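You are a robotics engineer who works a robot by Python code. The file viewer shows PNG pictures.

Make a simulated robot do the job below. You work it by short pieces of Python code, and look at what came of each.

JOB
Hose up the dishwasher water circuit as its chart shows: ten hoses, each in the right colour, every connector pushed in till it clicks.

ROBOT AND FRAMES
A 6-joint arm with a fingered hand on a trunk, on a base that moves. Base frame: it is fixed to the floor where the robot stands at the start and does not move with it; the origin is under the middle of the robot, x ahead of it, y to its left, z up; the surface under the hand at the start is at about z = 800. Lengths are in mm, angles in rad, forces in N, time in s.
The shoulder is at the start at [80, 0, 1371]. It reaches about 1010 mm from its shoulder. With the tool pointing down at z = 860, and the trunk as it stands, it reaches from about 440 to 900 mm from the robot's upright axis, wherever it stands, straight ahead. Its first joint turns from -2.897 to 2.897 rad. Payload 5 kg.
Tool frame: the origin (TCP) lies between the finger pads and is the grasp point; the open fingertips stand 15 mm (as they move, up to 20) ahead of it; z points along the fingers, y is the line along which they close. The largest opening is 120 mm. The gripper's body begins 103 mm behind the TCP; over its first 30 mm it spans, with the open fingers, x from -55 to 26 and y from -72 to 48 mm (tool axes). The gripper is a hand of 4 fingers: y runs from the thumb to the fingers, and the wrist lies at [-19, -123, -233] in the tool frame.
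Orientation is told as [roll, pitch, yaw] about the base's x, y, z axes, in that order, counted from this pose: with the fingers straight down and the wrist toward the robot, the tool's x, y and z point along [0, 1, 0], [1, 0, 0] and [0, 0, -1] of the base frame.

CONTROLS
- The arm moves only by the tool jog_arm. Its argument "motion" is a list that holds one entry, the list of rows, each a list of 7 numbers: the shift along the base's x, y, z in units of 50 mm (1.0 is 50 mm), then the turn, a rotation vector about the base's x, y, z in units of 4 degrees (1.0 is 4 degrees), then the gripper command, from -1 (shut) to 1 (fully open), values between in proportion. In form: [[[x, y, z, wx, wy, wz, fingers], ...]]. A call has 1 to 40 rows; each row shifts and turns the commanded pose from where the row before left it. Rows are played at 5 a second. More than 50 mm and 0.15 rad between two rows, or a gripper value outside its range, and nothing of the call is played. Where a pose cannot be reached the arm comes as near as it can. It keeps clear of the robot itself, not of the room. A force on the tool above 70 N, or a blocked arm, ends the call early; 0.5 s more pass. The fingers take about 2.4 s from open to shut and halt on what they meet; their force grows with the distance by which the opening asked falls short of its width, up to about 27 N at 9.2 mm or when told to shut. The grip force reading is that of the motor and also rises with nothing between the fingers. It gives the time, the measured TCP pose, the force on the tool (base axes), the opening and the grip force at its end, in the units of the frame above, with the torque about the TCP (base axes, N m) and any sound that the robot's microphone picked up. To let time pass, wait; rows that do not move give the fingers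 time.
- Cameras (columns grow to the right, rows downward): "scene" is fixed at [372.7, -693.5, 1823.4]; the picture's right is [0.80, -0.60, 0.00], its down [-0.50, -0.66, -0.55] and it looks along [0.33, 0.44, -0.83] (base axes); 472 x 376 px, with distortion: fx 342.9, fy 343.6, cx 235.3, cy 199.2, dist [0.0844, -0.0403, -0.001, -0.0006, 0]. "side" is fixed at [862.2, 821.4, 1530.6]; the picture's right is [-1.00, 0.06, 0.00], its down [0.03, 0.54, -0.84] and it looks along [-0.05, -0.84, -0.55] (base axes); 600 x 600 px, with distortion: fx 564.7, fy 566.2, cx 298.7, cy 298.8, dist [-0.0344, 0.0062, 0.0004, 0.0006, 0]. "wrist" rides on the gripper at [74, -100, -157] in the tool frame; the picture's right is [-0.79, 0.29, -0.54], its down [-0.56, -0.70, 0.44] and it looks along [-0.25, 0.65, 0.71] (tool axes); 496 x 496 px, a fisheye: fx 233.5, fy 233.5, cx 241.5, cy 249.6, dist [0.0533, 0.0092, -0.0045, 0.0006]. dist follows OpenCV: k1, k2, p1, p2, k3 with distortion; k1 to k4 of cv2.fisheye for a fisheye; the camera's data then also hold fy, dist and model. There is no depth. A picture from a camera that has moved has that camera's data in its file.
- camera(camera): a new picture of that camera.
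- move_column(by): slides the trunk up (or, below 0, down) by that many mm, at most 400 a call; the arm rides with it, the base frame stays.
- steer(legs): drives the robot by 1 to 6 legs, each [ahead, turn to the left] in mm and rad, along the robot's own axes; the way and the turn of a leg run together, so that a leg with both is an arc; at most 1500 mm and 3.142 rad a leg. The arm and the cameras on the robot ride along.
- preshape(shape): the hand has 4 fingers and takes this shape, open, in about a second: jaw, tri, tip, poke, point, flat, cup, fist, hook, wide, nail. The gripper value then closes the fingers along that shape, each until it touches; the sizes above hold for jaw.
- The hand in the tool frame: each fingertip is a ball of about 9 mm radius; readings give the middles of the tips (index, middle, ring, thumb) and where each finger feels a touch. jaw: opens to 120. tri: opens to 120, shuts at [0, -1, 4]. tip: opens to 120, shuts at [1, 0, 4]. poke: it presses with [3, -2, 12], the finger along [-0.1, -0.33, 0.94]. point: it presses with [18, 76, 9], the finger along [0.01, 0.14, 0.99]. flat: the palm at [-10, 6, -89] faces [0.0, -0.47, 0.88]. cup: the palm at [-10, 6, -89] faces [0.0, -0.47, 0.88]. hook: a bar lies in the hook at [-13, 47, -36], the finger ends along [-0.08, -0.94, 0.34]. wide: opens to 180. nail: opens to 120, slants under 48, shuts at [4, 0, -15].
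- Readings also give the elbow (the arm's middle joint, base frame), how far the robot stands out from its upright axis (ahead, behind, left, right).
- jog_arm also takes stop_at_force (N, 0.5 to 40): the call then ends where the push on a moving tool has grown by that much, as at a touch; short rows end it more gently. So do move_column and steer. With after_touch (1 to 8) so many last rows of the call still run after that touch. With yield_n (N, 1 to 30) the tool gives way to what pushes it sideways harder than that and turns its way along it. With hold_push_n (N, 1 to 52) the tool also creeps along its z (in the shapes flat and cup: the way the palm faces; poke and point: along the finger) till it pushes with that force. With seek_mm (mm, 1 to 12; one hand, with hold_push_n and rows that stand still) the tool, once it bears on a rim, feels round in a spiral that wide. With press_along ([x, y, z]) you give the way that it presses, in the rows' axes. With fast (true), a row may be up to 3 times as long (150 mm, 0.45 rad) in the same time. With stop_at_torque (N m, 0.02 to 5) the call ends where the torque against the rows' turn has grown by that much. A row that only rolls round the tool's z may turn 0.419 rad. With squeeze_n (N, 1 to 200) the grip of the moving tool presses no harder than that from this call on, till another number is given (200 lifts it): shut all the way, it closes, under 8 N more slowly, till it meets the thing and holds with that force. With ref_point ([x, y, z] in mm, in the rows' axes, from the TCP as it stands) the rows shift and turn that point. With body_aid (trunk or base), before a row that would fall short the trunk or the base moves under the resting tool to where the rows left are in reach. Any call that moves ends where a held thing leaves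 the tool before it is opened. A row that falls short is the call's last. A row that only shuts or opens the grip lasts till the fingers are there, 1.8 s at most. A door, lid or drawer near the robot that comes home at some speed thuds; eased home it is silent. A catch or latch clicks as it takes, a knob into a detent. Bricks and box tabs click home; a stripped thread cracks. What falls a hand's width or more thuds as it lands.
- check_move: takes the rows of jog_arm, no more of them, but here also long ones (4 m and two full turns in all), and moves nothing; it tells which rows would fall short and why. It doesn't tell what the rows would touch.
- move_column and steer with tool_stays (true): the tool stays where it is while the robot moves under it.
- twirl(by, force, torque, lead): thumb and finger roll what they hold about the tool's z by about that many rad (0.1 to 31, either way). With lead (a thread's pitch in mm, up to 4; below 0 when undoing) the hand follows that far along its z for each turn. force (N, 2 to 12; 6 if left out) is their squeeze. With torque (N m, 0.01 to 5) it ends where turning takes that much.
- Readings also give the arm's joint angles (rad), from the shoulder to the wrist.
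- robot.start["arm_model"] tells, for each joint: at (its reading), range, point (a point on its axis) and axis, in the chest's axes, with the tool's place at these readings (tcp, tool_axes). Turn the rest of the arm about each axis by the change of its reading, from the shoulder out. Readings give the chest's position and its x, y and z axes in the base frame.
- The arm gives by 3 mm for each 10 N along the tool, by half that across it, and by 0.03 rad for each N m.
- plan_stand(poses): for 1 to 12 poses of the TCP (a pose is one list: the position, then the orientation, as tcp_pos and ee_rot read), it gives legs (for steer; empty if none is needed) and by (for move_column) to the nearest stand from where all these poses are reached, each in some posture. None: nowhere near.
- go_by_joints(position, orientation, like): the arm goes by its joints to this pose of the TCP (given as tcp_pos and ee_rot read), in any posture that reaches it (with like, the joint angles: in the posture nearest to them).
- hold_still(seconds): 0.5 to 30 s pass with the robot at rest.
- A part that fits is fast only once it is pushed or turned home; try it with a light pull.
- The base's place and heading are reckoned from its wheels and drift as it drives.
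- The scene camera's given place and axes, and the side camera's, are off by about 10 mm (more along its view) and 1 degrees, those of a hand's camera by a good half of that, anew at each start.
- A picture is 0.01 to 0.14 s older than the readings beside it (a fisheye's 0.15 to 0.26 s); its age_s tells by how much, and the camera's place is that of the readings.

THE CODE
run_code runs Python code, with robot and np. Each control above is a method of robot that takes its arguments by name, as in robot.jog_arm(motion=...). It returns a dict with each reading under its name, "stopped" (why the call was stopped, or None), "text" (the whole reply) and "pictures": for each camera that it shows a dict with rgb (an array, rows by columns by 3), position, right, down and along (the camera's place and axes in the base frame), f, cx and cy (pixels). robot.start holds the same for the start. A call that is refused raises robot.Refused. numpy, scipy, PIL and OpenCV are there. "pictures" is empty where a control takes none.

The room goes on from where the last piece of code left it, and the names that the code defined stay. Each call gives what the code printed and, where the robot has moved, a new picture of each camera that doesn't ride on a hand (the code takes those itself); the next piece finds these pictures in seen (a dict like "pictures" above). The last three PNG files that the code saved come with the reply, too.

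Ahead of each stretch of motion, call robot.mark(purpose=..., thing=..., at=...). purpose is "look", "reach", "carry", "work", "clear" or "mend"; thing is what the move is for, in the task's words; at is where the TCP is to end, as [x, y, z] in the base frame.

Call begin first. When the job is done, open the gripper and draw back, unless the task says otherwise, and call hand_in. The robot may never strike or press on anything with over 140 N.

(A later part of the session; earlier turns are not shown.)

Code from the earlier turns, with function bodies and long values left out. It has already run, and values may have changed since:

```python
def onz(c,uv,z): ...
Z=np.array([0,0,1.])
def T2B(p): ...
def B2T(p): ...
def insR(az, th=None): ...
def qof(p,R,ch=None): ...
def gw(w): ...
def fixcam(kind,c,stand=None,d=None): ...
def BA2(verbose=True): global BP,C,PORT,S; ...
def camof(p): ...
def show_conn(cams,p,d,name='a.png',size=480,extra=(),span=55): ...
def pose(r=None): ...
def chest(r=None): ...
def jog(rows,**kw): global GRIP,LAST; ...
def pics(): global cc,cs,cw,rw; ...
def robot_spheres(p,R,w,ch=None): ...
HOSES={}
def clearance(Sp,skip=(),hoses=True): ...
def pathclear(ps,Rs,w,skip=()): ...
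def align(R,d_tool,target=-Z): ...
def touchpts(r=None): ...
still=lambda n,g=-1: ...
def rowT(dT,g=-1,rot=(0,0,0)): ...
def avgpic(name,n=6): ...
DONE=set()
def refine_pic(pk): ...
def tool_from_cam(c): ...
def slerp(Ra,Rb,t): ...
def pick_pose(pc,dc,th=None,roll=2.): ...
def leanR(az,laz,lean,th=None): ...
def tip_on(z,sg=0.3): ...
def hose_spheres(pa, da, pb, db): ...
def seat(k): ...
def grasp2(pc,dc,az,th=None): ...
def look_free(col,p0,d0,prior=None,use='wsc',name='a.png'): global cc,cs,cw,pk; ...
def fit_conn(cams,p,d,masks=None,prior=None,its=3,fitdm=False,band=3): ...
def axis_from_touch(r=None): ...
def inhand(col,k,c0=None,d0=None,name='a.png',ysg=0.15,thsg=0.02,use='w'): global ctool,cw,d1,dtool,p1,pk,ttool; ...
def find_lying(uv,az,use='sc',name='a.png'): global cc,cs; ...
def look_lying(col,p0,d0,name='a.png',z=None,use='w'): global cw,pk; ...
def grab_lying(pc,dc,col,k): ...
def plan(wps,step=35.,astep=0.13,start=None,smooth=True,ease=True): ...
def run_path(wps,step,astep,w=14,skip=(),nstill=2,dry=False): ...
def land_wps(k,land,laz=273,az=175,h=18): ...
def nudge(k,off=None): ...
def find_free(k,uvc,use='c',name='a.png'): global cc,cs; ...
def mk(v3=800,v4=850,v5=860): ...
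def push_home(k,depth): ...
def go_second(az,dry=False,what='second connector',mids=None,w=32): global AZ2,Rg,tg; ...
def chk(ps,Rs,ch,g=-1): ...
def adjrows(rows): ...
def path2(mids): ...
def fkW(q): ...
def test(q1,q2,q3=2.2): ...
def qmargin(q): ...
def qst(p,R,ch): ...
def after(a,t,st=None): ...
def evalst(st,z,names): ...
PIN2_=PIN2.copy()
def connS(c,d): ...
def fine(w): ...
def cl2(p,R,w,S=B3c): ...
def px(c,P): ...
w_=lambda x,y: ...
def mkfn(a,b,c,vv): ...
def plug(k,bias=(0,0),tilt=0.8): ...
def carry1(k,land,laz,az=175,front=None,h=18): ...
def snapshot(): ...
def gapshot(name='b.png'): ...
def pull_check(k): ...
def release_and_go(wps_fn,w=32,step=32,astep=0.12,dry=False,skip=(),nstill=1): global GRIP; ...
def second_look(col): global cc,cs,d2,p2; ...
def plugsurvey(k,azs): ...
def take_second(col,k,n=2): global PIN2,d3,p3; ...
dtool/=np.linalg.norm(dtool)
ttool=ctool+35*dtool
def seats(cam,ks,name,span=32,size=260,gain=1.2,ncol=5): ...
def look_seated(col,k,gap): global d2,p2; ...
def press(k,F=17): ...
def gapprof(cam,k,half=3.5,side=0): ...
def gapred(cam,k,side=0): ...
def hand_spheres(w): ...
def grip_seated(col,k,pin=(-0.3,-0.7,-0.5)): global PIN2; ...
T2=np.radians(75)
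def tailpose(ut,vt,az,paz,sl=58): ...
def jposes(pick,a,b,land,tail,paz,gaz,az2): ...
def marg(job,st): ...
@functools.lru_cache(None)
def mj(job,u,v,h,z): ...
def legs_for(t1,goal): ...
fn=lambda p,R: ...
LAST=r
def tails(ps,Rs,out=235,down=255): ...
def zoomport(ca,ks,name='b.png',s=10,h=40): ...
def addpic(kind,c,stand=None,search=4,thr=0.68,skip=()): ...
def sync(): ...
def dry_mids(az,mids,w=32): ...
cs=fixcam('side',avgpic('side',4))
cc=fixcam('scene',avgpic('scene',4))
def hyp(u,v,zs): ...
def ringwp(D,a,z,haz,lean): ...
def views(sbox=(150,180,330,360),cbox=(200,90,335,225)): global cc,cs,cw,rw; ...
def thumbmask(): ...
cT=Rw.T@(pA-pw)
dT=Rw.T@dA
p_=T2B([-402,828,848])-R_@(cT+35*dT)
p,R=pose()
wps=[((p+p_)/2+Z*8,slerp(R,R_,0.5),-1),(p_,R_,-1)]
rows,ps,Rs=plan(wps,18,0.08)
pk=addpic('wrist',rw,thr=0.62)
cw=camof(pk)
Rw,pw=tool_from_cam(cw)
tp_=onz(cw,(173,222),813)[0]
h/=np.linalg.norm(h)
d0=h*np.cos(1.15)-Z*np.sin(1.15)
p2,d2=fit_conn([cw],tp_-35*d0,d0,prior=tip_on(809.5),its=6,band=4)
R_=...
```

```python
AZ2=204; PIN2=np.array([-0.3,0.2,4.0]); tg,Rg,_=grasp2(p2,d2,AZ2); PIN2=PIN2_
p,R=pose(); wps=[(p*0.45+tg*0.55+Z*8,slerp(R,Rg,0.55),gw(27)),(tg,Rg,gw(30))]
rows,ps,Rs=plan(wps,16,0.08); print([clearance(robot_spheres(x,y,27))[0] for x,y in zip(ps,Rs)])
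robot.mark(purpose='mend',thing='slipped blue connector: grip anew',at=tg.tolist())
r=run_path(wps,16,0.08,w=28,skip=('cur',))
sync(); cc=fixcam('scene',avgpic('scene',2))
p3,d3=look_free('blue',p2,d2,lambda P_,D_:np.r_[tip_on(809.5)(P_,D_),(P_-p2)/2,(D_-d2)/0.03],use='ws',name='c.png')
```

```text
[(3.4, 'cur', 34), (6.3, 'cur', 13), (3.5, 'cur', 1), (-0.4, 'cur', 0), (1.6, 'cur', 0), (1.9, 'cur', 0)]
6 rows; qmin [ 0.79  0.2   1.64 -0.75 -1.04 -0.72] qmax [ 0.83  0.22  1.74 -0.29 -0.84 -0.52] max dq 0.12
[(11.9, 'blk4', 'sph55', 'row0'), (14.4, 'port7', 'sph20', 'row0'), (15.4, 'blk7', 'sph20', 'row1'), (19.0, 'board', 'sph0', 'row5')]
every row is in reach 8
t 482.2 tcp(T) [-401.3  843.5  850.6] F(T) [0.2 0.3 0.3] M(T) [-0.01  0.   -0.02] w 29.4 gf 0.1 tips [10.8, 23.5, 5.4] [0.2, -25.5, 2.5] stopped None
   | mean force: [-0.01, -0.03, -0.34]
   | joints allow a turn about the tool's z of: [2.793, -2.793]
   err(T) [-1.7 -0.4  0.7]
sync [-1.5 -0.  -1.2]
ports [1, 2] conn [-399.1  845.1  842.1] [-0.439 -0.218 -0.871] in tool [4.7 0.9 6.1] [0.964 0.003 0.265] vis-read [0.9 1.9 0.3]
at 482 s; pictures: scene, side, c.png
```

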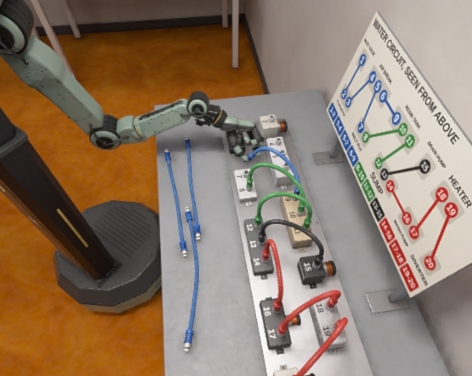

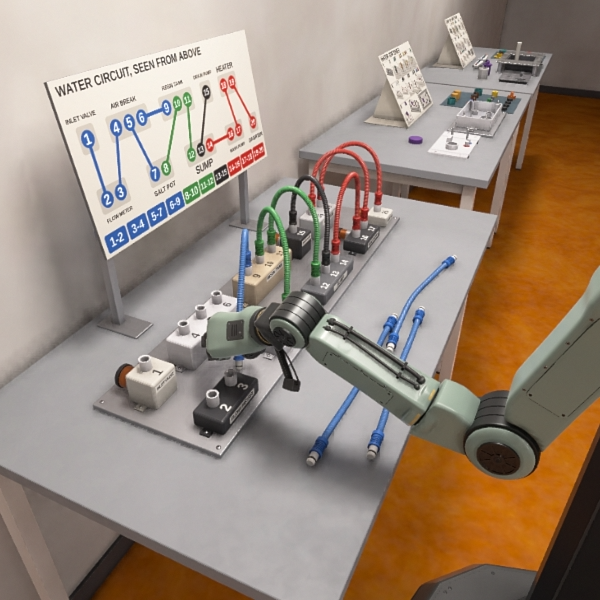

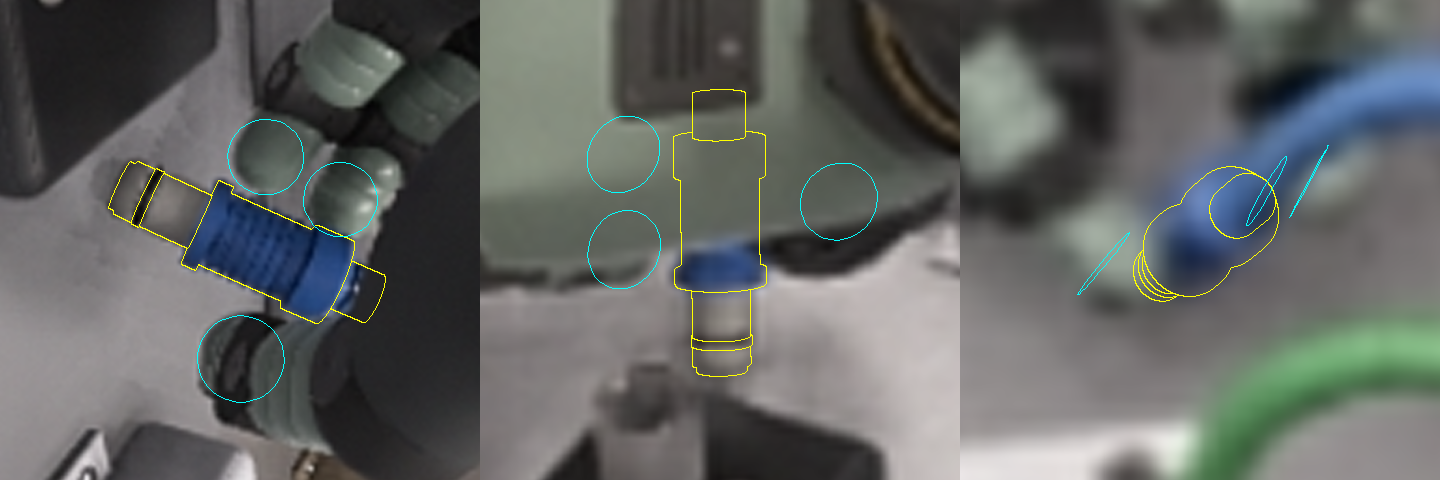

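```python
def close_on(col,k,p3,d3,want=(4.2,0,3.2),g=28):
    Rw,pw=tool_from_cam(cw); c=Rw.T@(p3-pw); e=c-np.array(want)
    e=np.where(np.abs(e)>np.array([2,1.5,1.2]),e*0.9,0); print('corr',e)
    r=jog(([rowT(B2T(Rw@e),gw(g))] if np.any(e) else [])+still(3,-1)); print(r['fingertips'])
    if r['gripper_width']<8: print('EMPTY'); return False
    at=axis_from_touch(); d0=Rw.T@d3; T_=touchpts(); d0[1]=0
    try: d0[1]=((T_[0][1]-9.5)-(T_[1][1]-10.4))/(T_[0][0]-T_[1][0])*0.9
    except Exception as ex: print(ex)
    d0/=np.linalg.norm(d0); print('prior d',d0); sync()
    inhand(col,k,[4.2,at[1]*0.8,at[2]+1.2],d0,thsg=0.04); return True
ok=close_on('blue',6,p3,d3); plugsurvey(6,[172,176,180,196,200])
```

```text
corr [0.   0.   2.63]
t 483.9 tcp(T) [-398.8  843.3  848.9] F(T) [-0.1 -0.  -0.4] M(T) [-0.03 -0.04  0.03] w 15.1 gf 27.2 tips [9.6, 15.4, 3.5] [-0.9, -16.3, 3.1] stopped None
   | mean force: [-0.11, -0.09, -0.08]
   | touch: [[10.2, 9.0, 4.1], [-11.3, 10.5, 0.7], -, [-1.0, -10.3, 1.0]]
   | joints allow a turn about the tool's z of: [2.793, -2.793]
[[9.6, 15.4, 3.5], [-11.1, 16.6, 4.4], [-33.3, -8.2, -72.1], [-0.9, -16.3, 3.1]]
prior d [ 0.964 -0.025  0.265]
sync [ 0.3 -1.  -0.3]
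ports seen [1, 2] touch axis [-0.8 -0.5 -0.9] in tool [ 4.9 -0.7  1.3] [ 0.957 -0.064  0.284] theta 73.4 tip-port [-110.4 -118.   -79.5] d [-0.394 -0.273 -0.878] vis-read [-0.5  1.3  0.4]
172 [(19.4, 'blk4', 0), (20.2, 'blk1', 52), (21.8, 'port4', 46)] [(20.7, 'blk1', 52)] [ 0.75  0.74  0.76 -1.39 -1.08  0.21]
176 [(19.4, 'blk4', 0), (20.9, 'port4', 46), (22.3, 'port3', 52)] [(23.2, 'blk4', 0)] [ 0.76  0.67  0.89 -1.35 -1.02  0.12]
180 [(10.4, 'port3', 52), (17.9, 'blk2', 52), (19.4, 'blk4', 0)] [(11.7, 'port3', 52)] [ 0.77  0.61  0.99 -1.31 -0.95  0.05]
196 [(9.3, 'port3', 52), (11.8, 'port5', 5), (14.8, 'blk2', 52)] [(10.7, 'port3', 52)] [ 0.84  0.44  1.28 -1.04 -0.66 -0.29]
200 [(10.0, 'port5', 5), (17.0, 'blk2', 52), (19.4, 'blk4', 0)] [(14.8, 'port5', 5)] [ 0.87  0.41  1.33 -0.93 -0.59 -0.4 ]
at 484 s; pictures: scene, side, a.png
```

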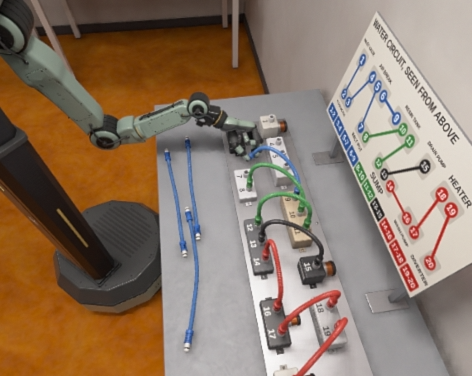

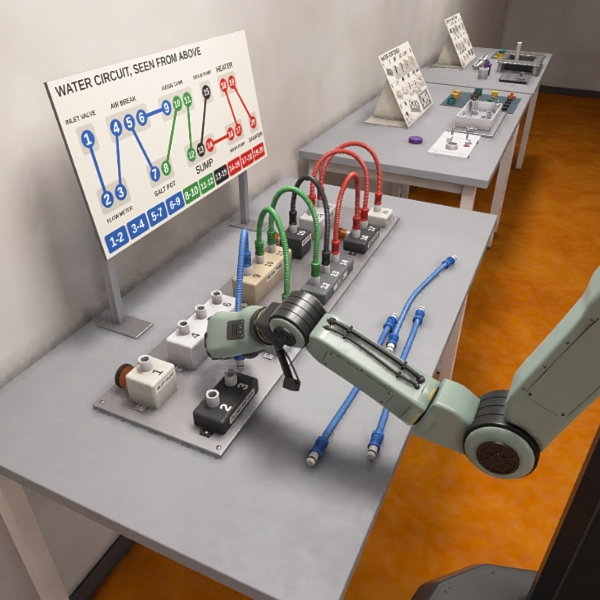

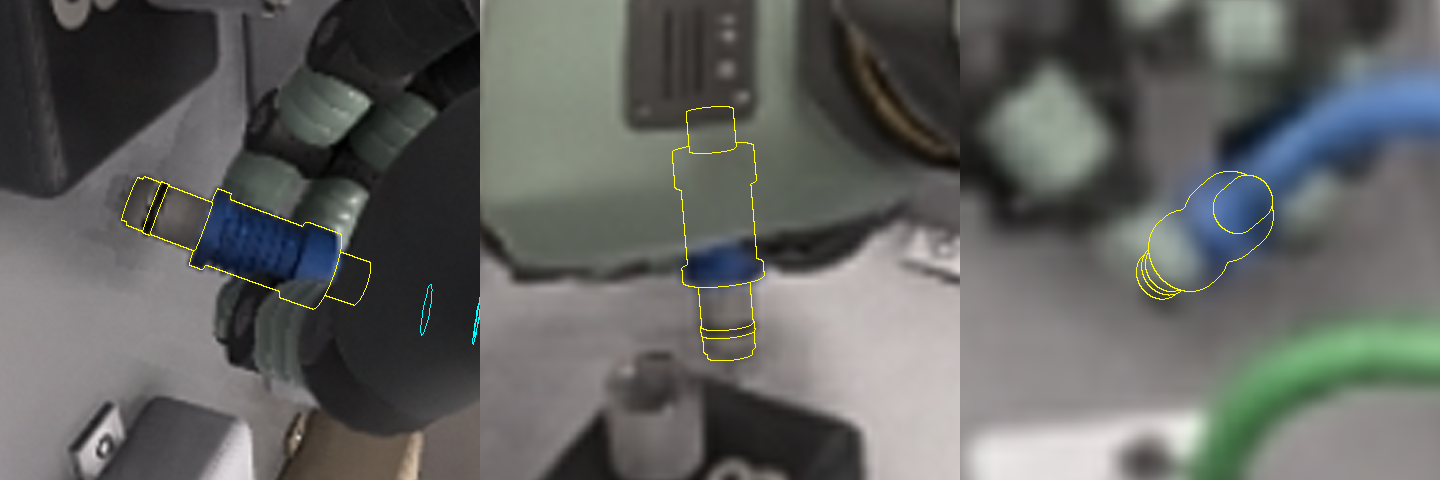

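```python
p,R=pose(); az=175; Ri=align(insR(az,T2),dtool); pre=PORT[6]+Z*17-Ri@ttool; print(B2T(pre))
wps=[(p+T2B([8,3,42]),slerp(R,Ri,0.25),-1,22),(T2B([-355,880,940]),slerp(R,Ri,0.7),-1),(T2B([-320,928,955]),slerp(R,Ri,0.93),-1),(pre,Ri,-1,16)]
rows,ps,Rs=plan(wps,24,0.11); tipS=np.array([np.r_[a+b@ttool,7] for a,b in zip(ps,Rs)]); cl=clearance(tipS[1:-2],skip=('cur',))[:3]; print('tip',cl); assert cl[0][0]>10
pc_=pathclear(ps,Rs,14,('cur',)); print(pc_); assert pc_[0][0]>8
robot.mark(purpose='carry',thing='blue hose connector to port 6',at=(pre-Z*37).tolist())
r=run_path(wps,24,0.11,skip=('cur',))
sync(); inhand('blue',6,thsg=0.02); zoomport(cw,[6,5])
```

```text
[-303.729  952.36   950.546]
tip [(15.5, 'port6', 7), (27.2, 'board', 0), (32.8, 'blk4', 5)]
[(23.8, 'blk4', 'sph55', 'row0'), (29.3, 'board', 'sph0', 'row0'), (30.0, 'blk2', 'sph4', 'row0'), (34.3, 'blk7', 'sph20', 'row0')]
11 rows; qmin [ 0.71  0.23  1.   -1.29 -1.13 -0.67] qmax [ 0.81  0.67  1.75 -0.37 -1.06  0.  ] max dq 0.13
[(23.8, 'blk4', 'sph55', 'row0'), (29.3, 'board', 'sph0', 'row0'), (30.0, 'blk2', 'sph4', 'row0'), (34.3, 'blk7', 'sph20', 'row0')]
every row is in reach 13
t 486.6 tcp(T) [-304.9  953.3  949.1] F(T) [-0.3  0.5  0.8] M(T) [ 0.04 -0.05  0.01] w 14.4 gf 27.1 tips [12.0, 15.0, 4.7] [-0.9, -16.3, 3.1] stopped None
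   | mean force: [0.33, 0.07, 0.0]
   | touch: [[11.0, 8.5, 3.9], [-10.6, 11.4, 0.3], -, [0.2, -9.9, 2.2]]
   | joints allow a turn about the tool's z of: [0.524, -1.222]
   err(T) [-1.2  0.9 -1.4]
sync [ 0.8 -0.1 -0. ]
ports seen [4, 5, 6] touch axis [ 0.4  0.2 -0.4] in tool [ 5.3 -0.5  2.2] [ 0.95  -0.066  0.306] theta 72.1 tip-port [ 0.6  1.9 13.8] d [ 0.024 -0.006 -1.   ] vis-read [ 0.5  0.2 -1.1]
at 487 s; pictures: scene, side, a.png, b.png
```

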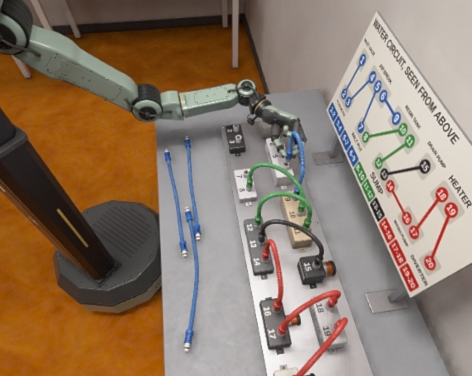

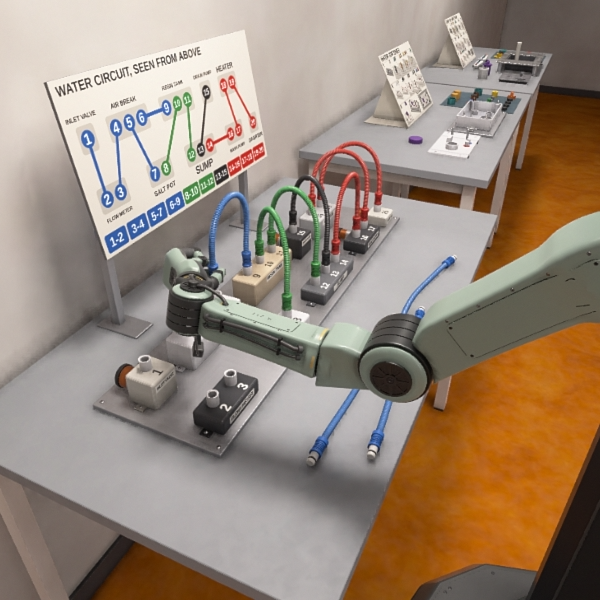

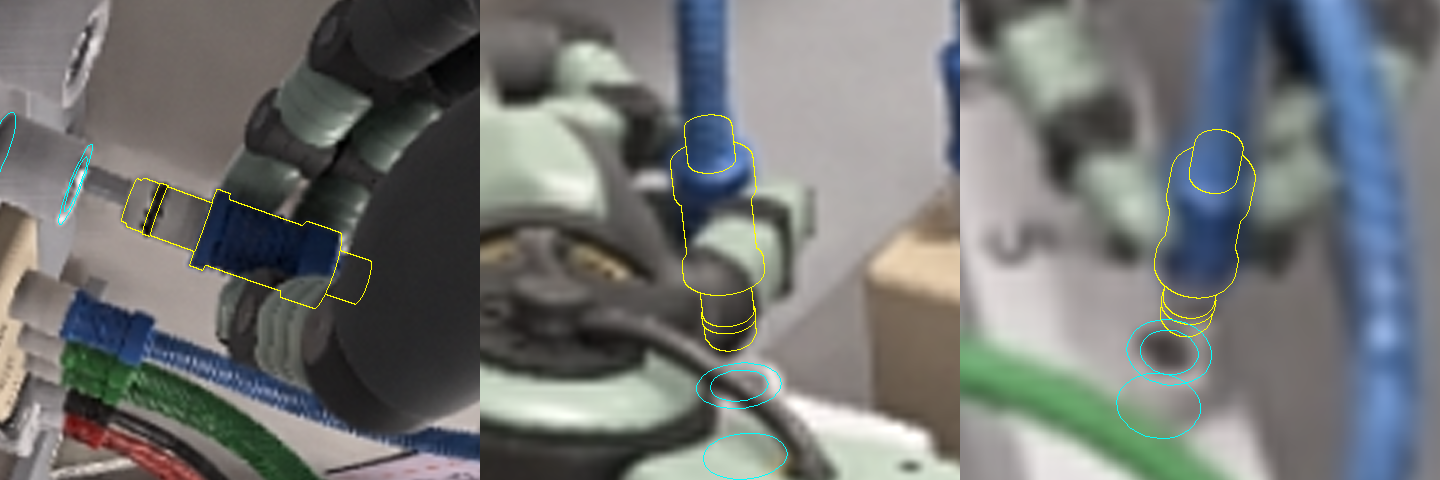

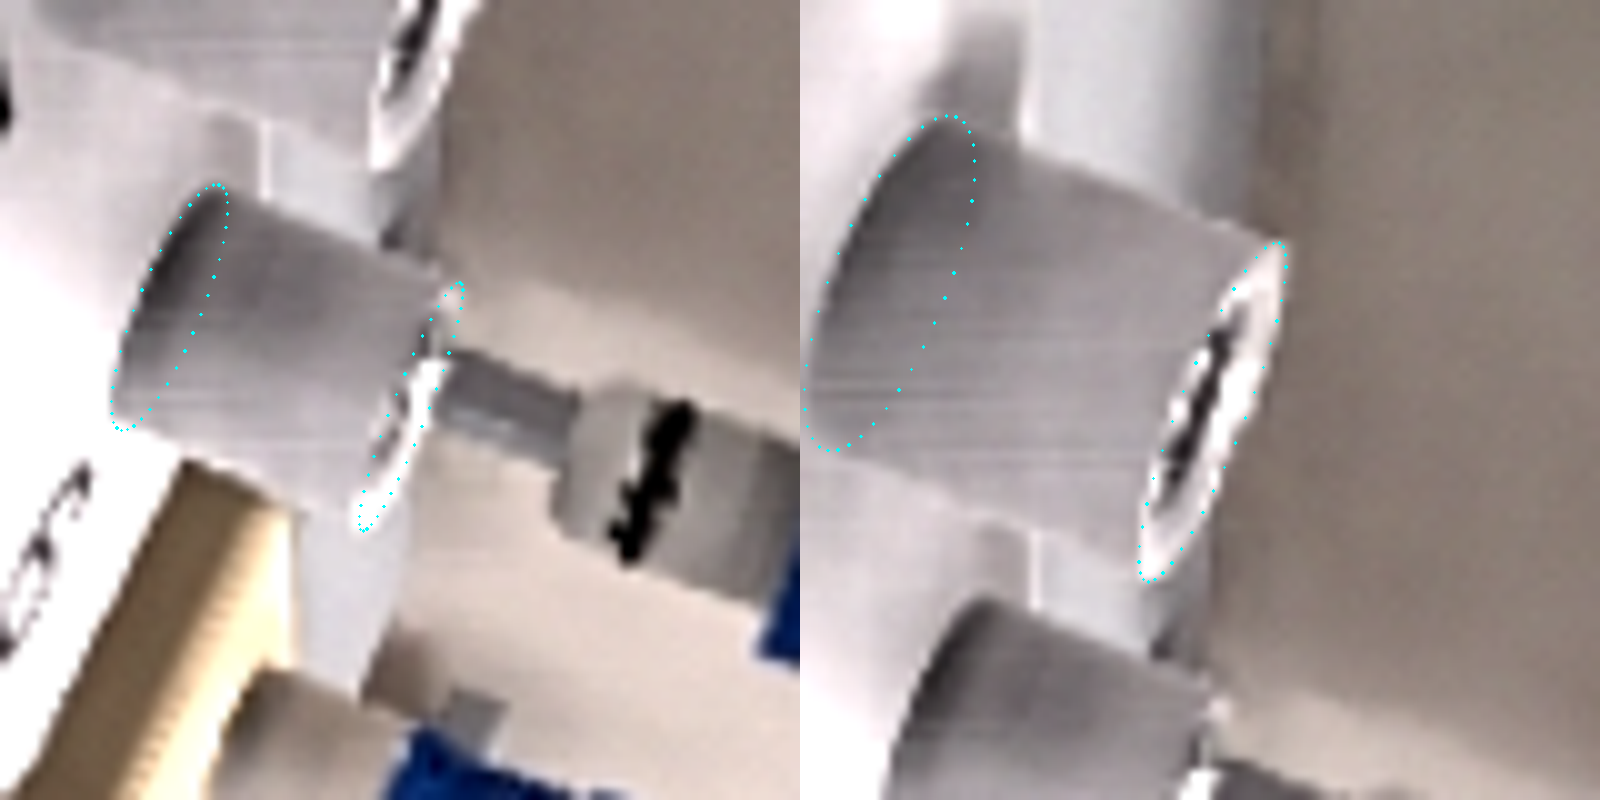

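```python
ok=plug(6,bias=(-0.3,0))
```

```text
t 487.5 tcp(T) [-305.3  951.8  940.6] F(T) [-0.4 -0.3 -0.5] M(T) [0.01 0.   0.04] w 14.4 gf 26.9 tips [12.0, 15.0, 4.7] [-0.9, -16.3, 3.1] stopped None
   | touch: [[11.3, 8.4, 3.3], [-10.4, 11.5, 1.3], -, [0.8, -9.6, 2.0]]
   | joints allow a turn about the tool's z of: [0.524, -1.222]
above rim [ 0.1 -0.3  5.4]
t 488.9 tcp(T) [-305.1  951.7  927.3] F(T) [-0.2 -0.   3.5] M(T) [ 0.02 -0.04  0.01] w 14.4 gf 27.0 tips [12.0, 15.0, 4.7] [-0.6, -16.2, 2.4] stopped None
   | touch: [[11.3, 8.3, 4.0], [-10.0, 11.2, 1.1], -, [-0.1, -10.0, 2.6]]
   | joints allow a turn about the tool's z of: [0.524, -1.222]
tip [ 0.3 -0.3 -7.9]
t 491.0 tcp(T) [-304.3  951.2  913.2] F(T) [-0.7  0.8 19.4] M(T) [ 0.16  0.03 -0.03] w 14.3 gf 26.8 tips [12.0, 15.0, 4.7] [-1.2, -16.4, 2.4] stopped None
   | touch: [[12.0, 9.1, 4.3], [-10.7, 11.0, 0.8], -, [-1.9, -9.9, 2.4]]
   | joints allow a turn about the tool's z of: [0.349, -1.047]
   | heard: snap
push moved [  0.8  -0.5 -14.1]
t 492.1 tcp(T) [-304.1  952.6  914.2] F(T) [ 0.4  3.  -1.8] M(T) [0.07 0.02 0.02] w 14.0 gf 26.9 tips [12.0, 15.0, 4.7] [0.6, -16.1, 3.2] stopped None
   | touch: [[11.4, 9.1, 3.8], [-10.3, 12.0, 1.1], -, [0.1, -8.7, 2.0]]
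   | joints allow a turn about the tool's z of: [0.524, -1.222]
pull rose 1.0 F 1.8
t 492.6 tcp(T) [-304.   952.8  914.4] F(T) [-0.5  0.7 -4.4] M(T) [0.03 0.03 0.03] w 14.0 gf 27.2 tips [12.0, 15.0, 4.7] [0.6, -16.1, 3.2] stopped None
   | touch: [[10.6, 9.1, 4.3], [-9.7, 11.1, 1.4], -, [0.1, -9.9, 2.1]]
   | joints allow a turn about the tool's z of: [0.524, -1.222]
pull rose 1.2 F 4.4
t 493.2 tcp(T) [-304.5  952.8  917.6] F(T) [-0.7 -0.  -9.5] M(T) [0.02 0.02 0.  ] w 13.7 gf 27.2 tips [12.0, 15.0, 4.7] [0.6, -16.1, 3.2] stopped None
   | touch: [[11.4, 8.7, 4.3], [-10.7, 10.8, 1.2], -, [-0.8, -9.9, 1.8]]
   | joints allow a turn about the tool's z of: [0.524, -1.222]
pull rose 4.4 F 9.5
t 493.8 tcp(T) [-304.5  951.7  916.3] F(T) [-0.   0.4  2.8] M(T) [ 0.13 -0.   -0.02] w 13.5 gf 26.5 tips [12.0, 15.0, 4.7] [-1.6, -15.3, 3.4] stopped None
   | touch: [[11.3, 9.2, 3.4], [-11.7, 11.1, 1.0], -, [-2.5, -8.3, 2.1]]
   | joints allow a turn about the tool's z of: [0.349, -1.222]
HELD
at 494 s; pictures: scene, side, b.png
```

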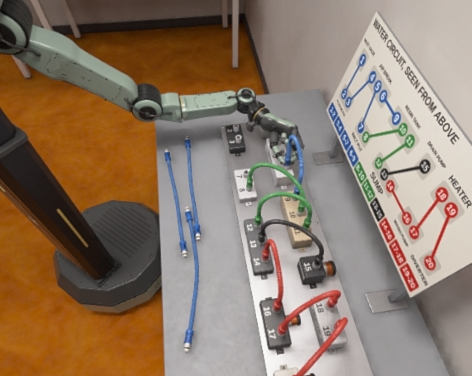

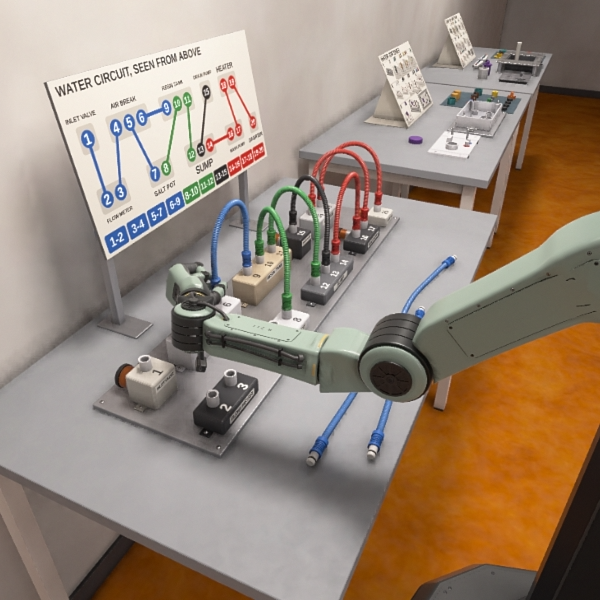

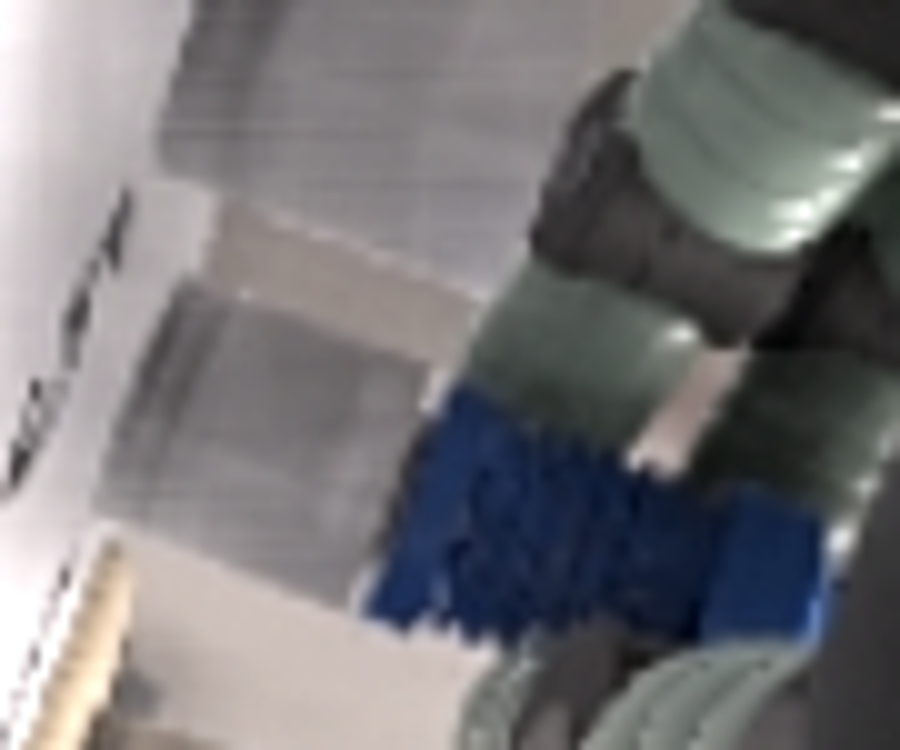

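```python
robot.mark(purpose='work',thing='blue hose connector into port 6',at=(pose()[0]-Z*3).tolist())
pa=pose()[0]; r=jog([rowT([0,0,-2.6])]*4+still(1),stop_at_force=18); print('pressed',B2T(pose()[0]-pa).round(1)); gapshot(); print([k for k in r])
```

```text
t 495.0 tcp(T) [-305.7  953.8  912.6] F(T) [ 0.8 -0.2 12.3] M(T) [ 0.14 -0.05 -0.06] w 13.2 gf 27.2 tips [12.0, 15.0, 4.7] [-3.7, -16.0, 3.1] stopped None
   | touch: [[11.4, 8.7, 4.3], [-11.6, 11.0, 2.4], -, [-3.5, -9.3, 1.3]]
   | joints allow a turn about the tool's z of: [0.349, -1.047]
pressed [-1.2  2.1 -3.7]
['stopped', 'text', 'time_s', 'tcp_pos', 'ee_rot', 'ft_force', 'moment', 'gripper_width', 'grip_force', 'shape', 'fingertips', 'touch', 'joint angles', 'elbow', "joints allow a turn about the tool's z of", 'trunk travel left (down, up)', 'robot x, y, heading', 'stands out', 'chest position', 'chest axes', 'pictures']
at 495 s; pictures: scene, side, b.png
```

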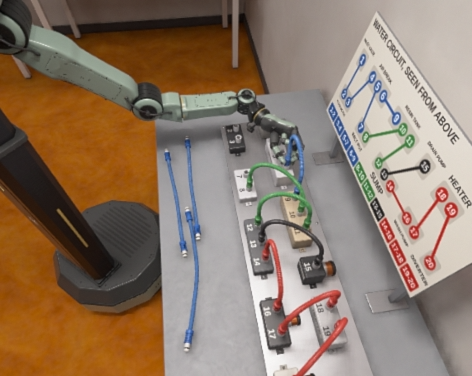

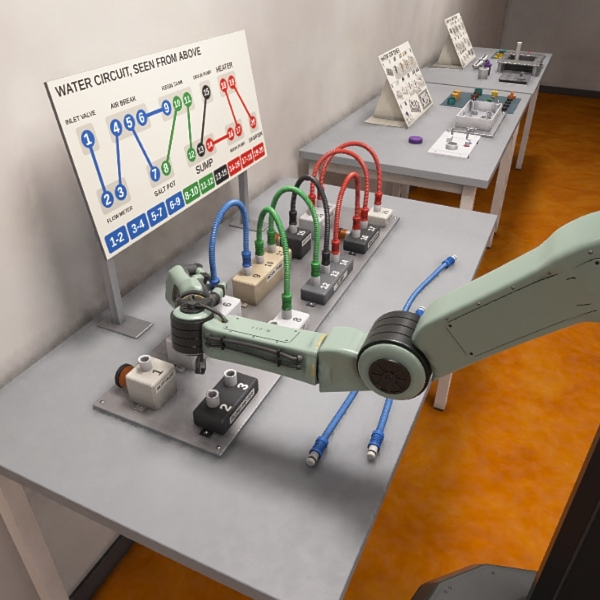

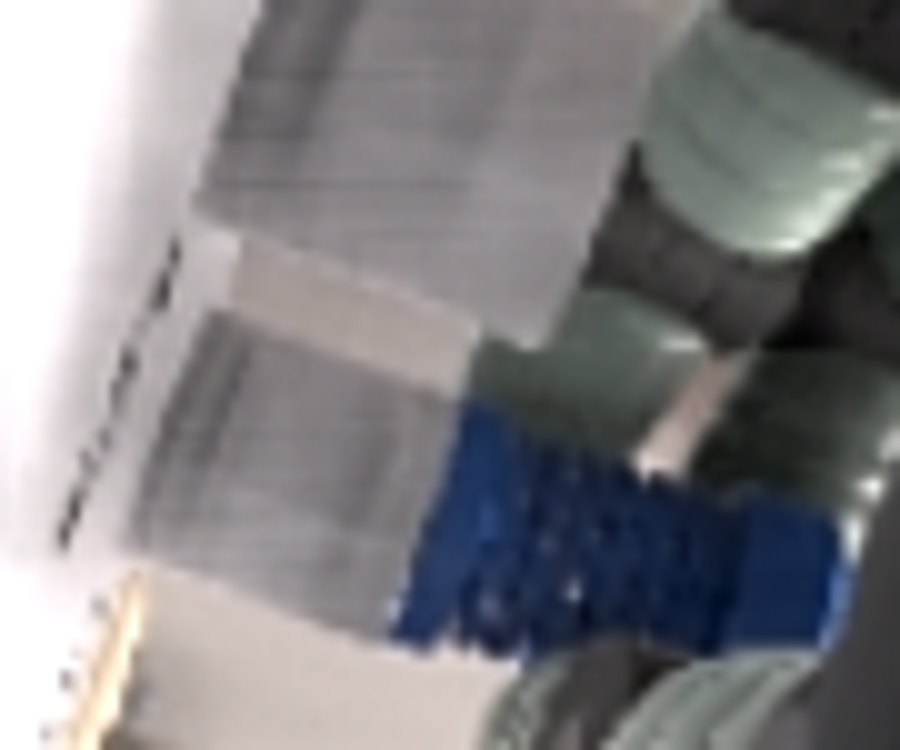

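```python
def meanF(r):
    import re
    m=re.search(r'mean force[^\[]*\[([^\]]*)\]',r['text'])
    return np.array([float(x) for x in m.group(1).split(',')]) if m else np.array(r['ft_force'])
pb=pose()[0]; r=jog([rowT([0,0,3.6])]*3+still(3)); F=-meanF(r)[2]; print(F,pose()[0][2]-pb[2]); gapshot()
```

```text
t 496.3 tcp(T) [-305.   952.9  914.4] F(T) [ 1.3  3.  -0.7] M(T) [ 0.09 -0.02  0.03] w 13.0 gf 26.8 tips [12.0, 15.0, 4.7] [-1.8, -15.9, 3.2] stopped None
   | mean force: [2.15, -2.53, -0.66]
   | touch: [[11.3, 9.0, 3.9], [-11.9, 11.2, 2.2], -, [-1.1, -9.5, 2.5]]
   | joints allow a turn about the tool's z of: [0.349, -1.222]
0.66 1.7999999999999545
at 496 s; pictures: scene, side, b.png
```

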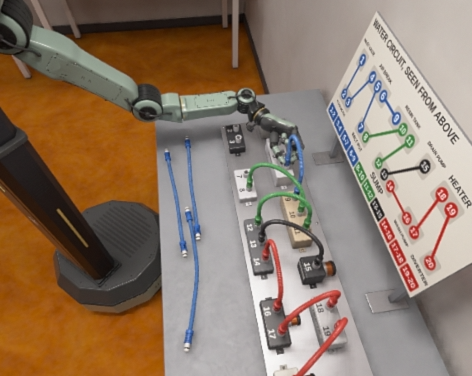

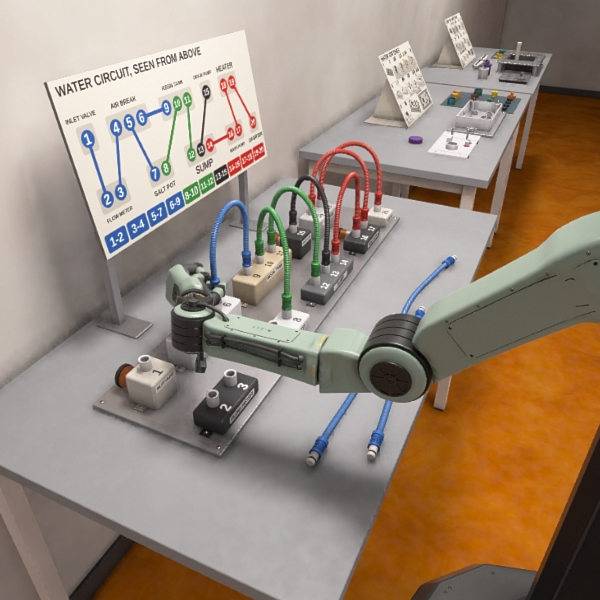

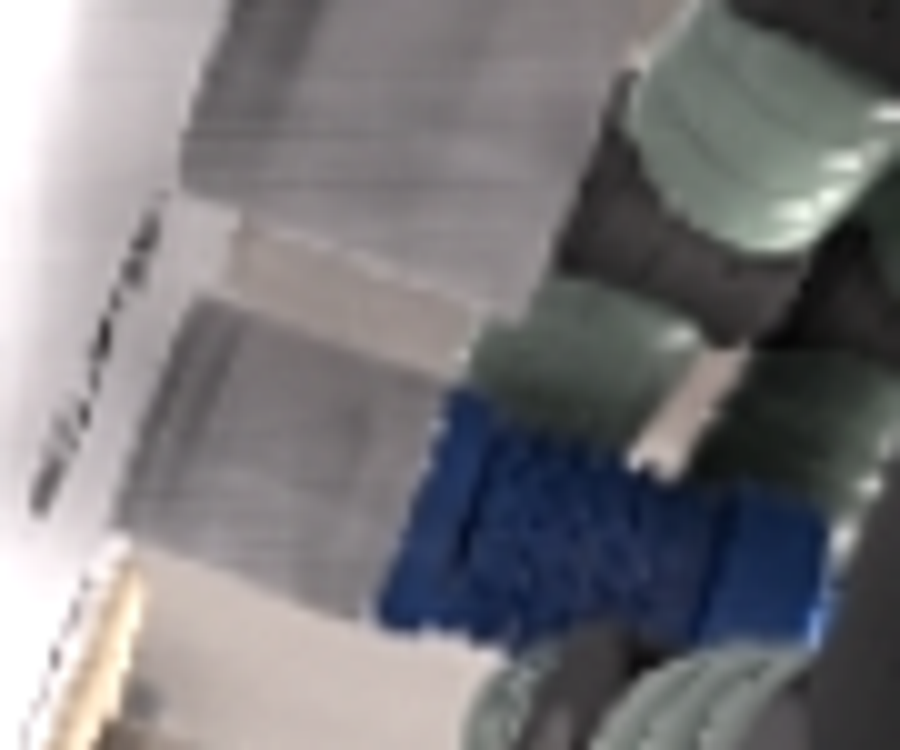

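```python
r=jog([rowT([0,0,3.1])]+still(3)); F=-meanF(r)[2]; print(F,pose()[0][2]-pb[2],r['chest position']); gapshot()
```

```text
t 497.2 tcp(T) [-305.2  952.7  914.3] F(T) [ 0.8  1.3 -6.6] M(T) [ 0.1  -0.    0.04] w 13.7 gf 26.7 tips [12.0, 15.0, 4.7] [-1.8, -15.9, 3.2] stopped None
   | mean force: [1.55, -1.55, -5.4]
   | touch: [[11.2, 8.6, 3.9], [-10.7, 10.8, 1.6], -, [-1.3, -8.4, 1.5]]
   | joints allow a turn about the tool's z of: [0.524, -1.222]
5.4 1.6999999999999318 [348.7, 311.3, 1328.4]
at 497 s; pictures: scene, side, b.png
```

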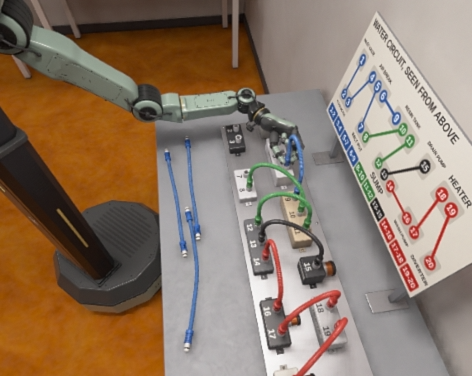

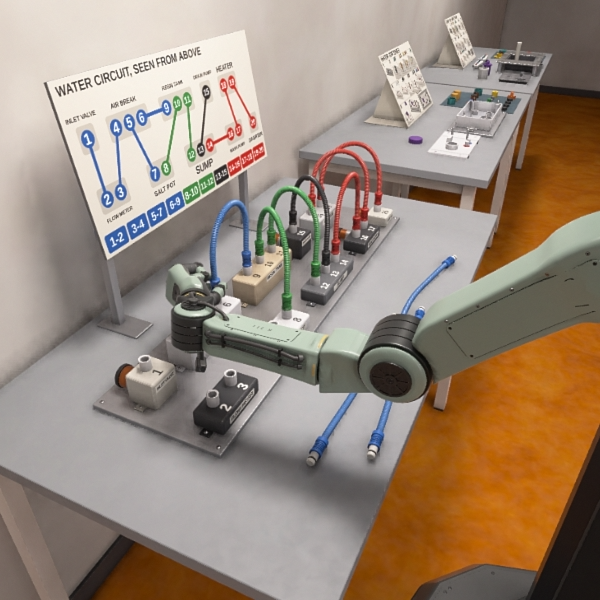

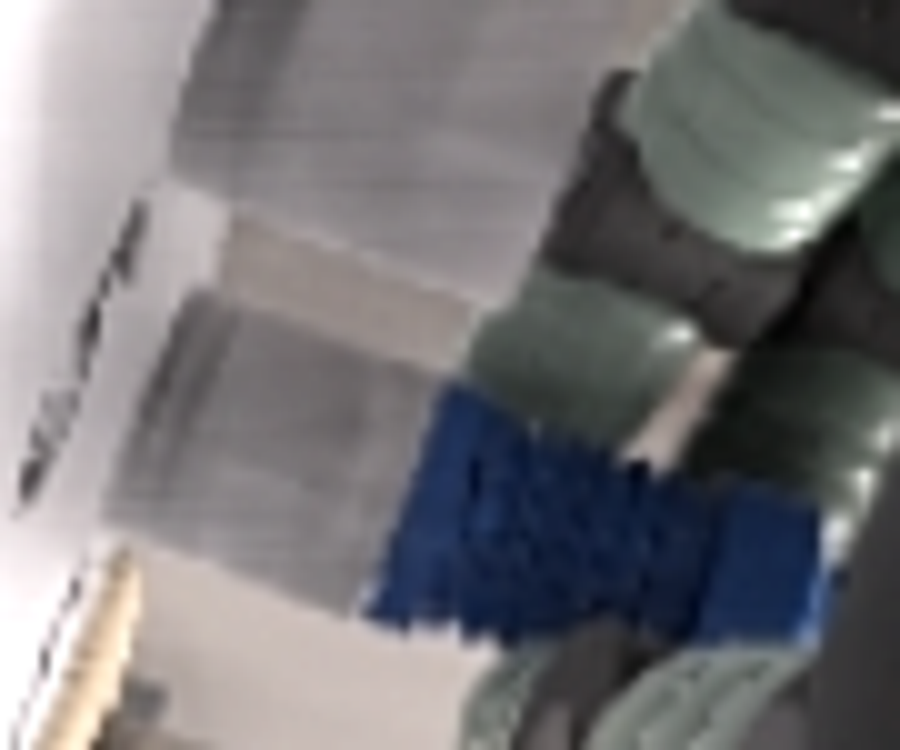

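```python
def pull_check(k):
    F0=max(LAST['ft_force'][2],0); pb=pose()[0]; up_=0.62*F0+3.3
    r=jog([rowT([0,0,up_/3])]*3+still(2)); F=-meanF(r)[2]; rise=pose()[0][2]-pb[2]; print('pull rose',round(rise,1),'F',F)
    for i in range(3):
        if F>=4.2 or rise>0.3*(F0+max(F,0))+2: break
        r=jog([rowT([0,0,min(3.2,(5.2-F)*0.58)])]+still(2)); F=-meanF(r)[2]; rise=pose()[0][2]-pb[2]; print('pull rose',round(rise,1),'F',F)
    ok=F>=4.2 and rise<0.3*(F0+F)+2
    if ok:
        r=jog([rowT([0,0,-(0.6*F+1.0)])]); DONE.add(k)
    pics(); gapshot(); print('HELD' if ok else 'NOT HELD'); return ok
HOSES.pop('cur',None); HOSES['a6']=hose_spheres(seat(9),-Z,seat(6),-Z); print(DONE,HOSES.keys())
pf,df=find_lying((-532,616),180,use='sc'); tg,Rp=pick_pose(pf,df); print(B2T(tg),qof(tg,Rp))
fn=lambda p,R:[(p-R[:,2]*40+Z*14,R,None),(T2B([-400,890,965]),slerp(R,Rp,.25),None),(T2B([-490,715,935]),slerp(R,Rp,.78),gw(30)),(tg+Z*22+T2B([3,8,25]),slerp(R,Rp,.97),gw(30)),(tg+Z*22,Rp,gw(30))]
release_and_go(fn,w=32,step=42,astep=0.13,nstill=2,dry=True)
```

```text
{6, 8, 9, 10, 11, 12, 13, 14, 15, 16, 17, 18, 19, 20} dict_keys(['B1', 'B3', 'B2', 'a19', 'a18', 'a14', 'a15', 'a11', 'a10', 'a6'])
lying at [-528.   616.5  810.2] [-1.     0.003 -0.003]
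[-522.981  617.035  814.198] [ 0.955 -0.223  2.247  0.255 -1.365 -0.06 ]
15 rows; qmin [ 0.66 -0.2   0.91 -1.34 -1.75 -0.25] qmax [ 0.96  0.69  2.35  0.25 -1.08  0.09] max dq 0.21
[(10.6, 'a6', 'sph20', 'row0'), (13.2, 'B1', 'sph10', 'row14'), (20.1, 'table', 'sph10', 'row14'), (22.4, 'port6', 'sph0', 'row0')]
every row is in reach
at 497 s; pictures: scene, side, a.png
```

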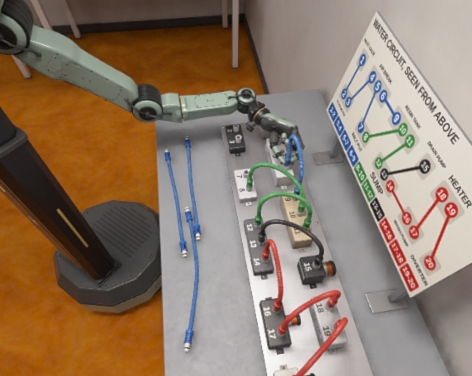

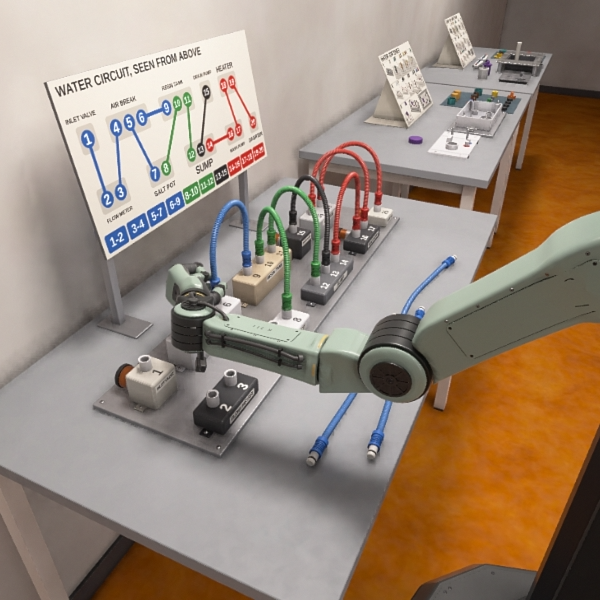

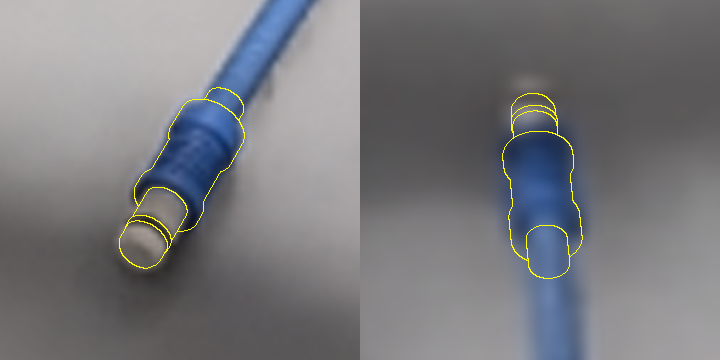

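```python
print(chk([tg+Z*22,tg-Z*6],[Rp,Rp],chest()))
robot.mark(purpose='reach',thing='blue hose for 5-7',at=tg.tolist())
r=release_and_go(fn,w=32,step=42,astep=0.13,nstill=2)
sync(); pf,df=look_lying('blue',pf,df,name='b.png')
```

```text
every row is in reach
15 rows; qmin [ 0.66 -0.2   0.91 -1.34 -1.75 -0.25] qmax [ 0.96  0.69  2.35  0.25 -1.08  0.09] max dq 0.21
[(10.6, 'a6', 'sph20', 'row0'), (13.2, 'B1', 'sph10', 'row14'), (20.1, 'table', 'sph10', 'row14'), (22.4, 'port6', 'sph0', 'row0')]
every row is in reach
t 498.9 tcp(T) [-304.   950.   914.7] F(T) [-0.4 -0.2 -0.1] M(T) [0.02 0.01 0.03] w 33.7 gf 0.1 tips [10.5, 25.5, 4.8] [-0.6, -26.3, 3.3] stopped None
   | joints allow a turn about the tool's z of: [0.524, -1.222]
t 502.5 tcp(T) [-525.2  615.9  834.5] F(T) [ 0.1 -0.8  0.2] M(T) [-0.04  0.03 -0.02] w 31.8 gf 0.0 tips [10.6, 23.5, 4.6] [0.3, -25.7, 3.3] stopped None
   | mean force: [-0.11, -0.06, -0.17]
   | joints allow a turn about the tool's z of: [1.222, -1.396]
   err(T) [-2.3 -1.2 -1.7]
sync [ 1.3 -1.2  0.3]
ports [2] conn [-529.2  617.4  810.1] [-1.     0.023  0.001] in tool [-0.4 -0.5 24.3] vis-read [-0.2 -0.5 -0.8]
at 503 s; pictures: scene, side, gap.png, b.png
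```

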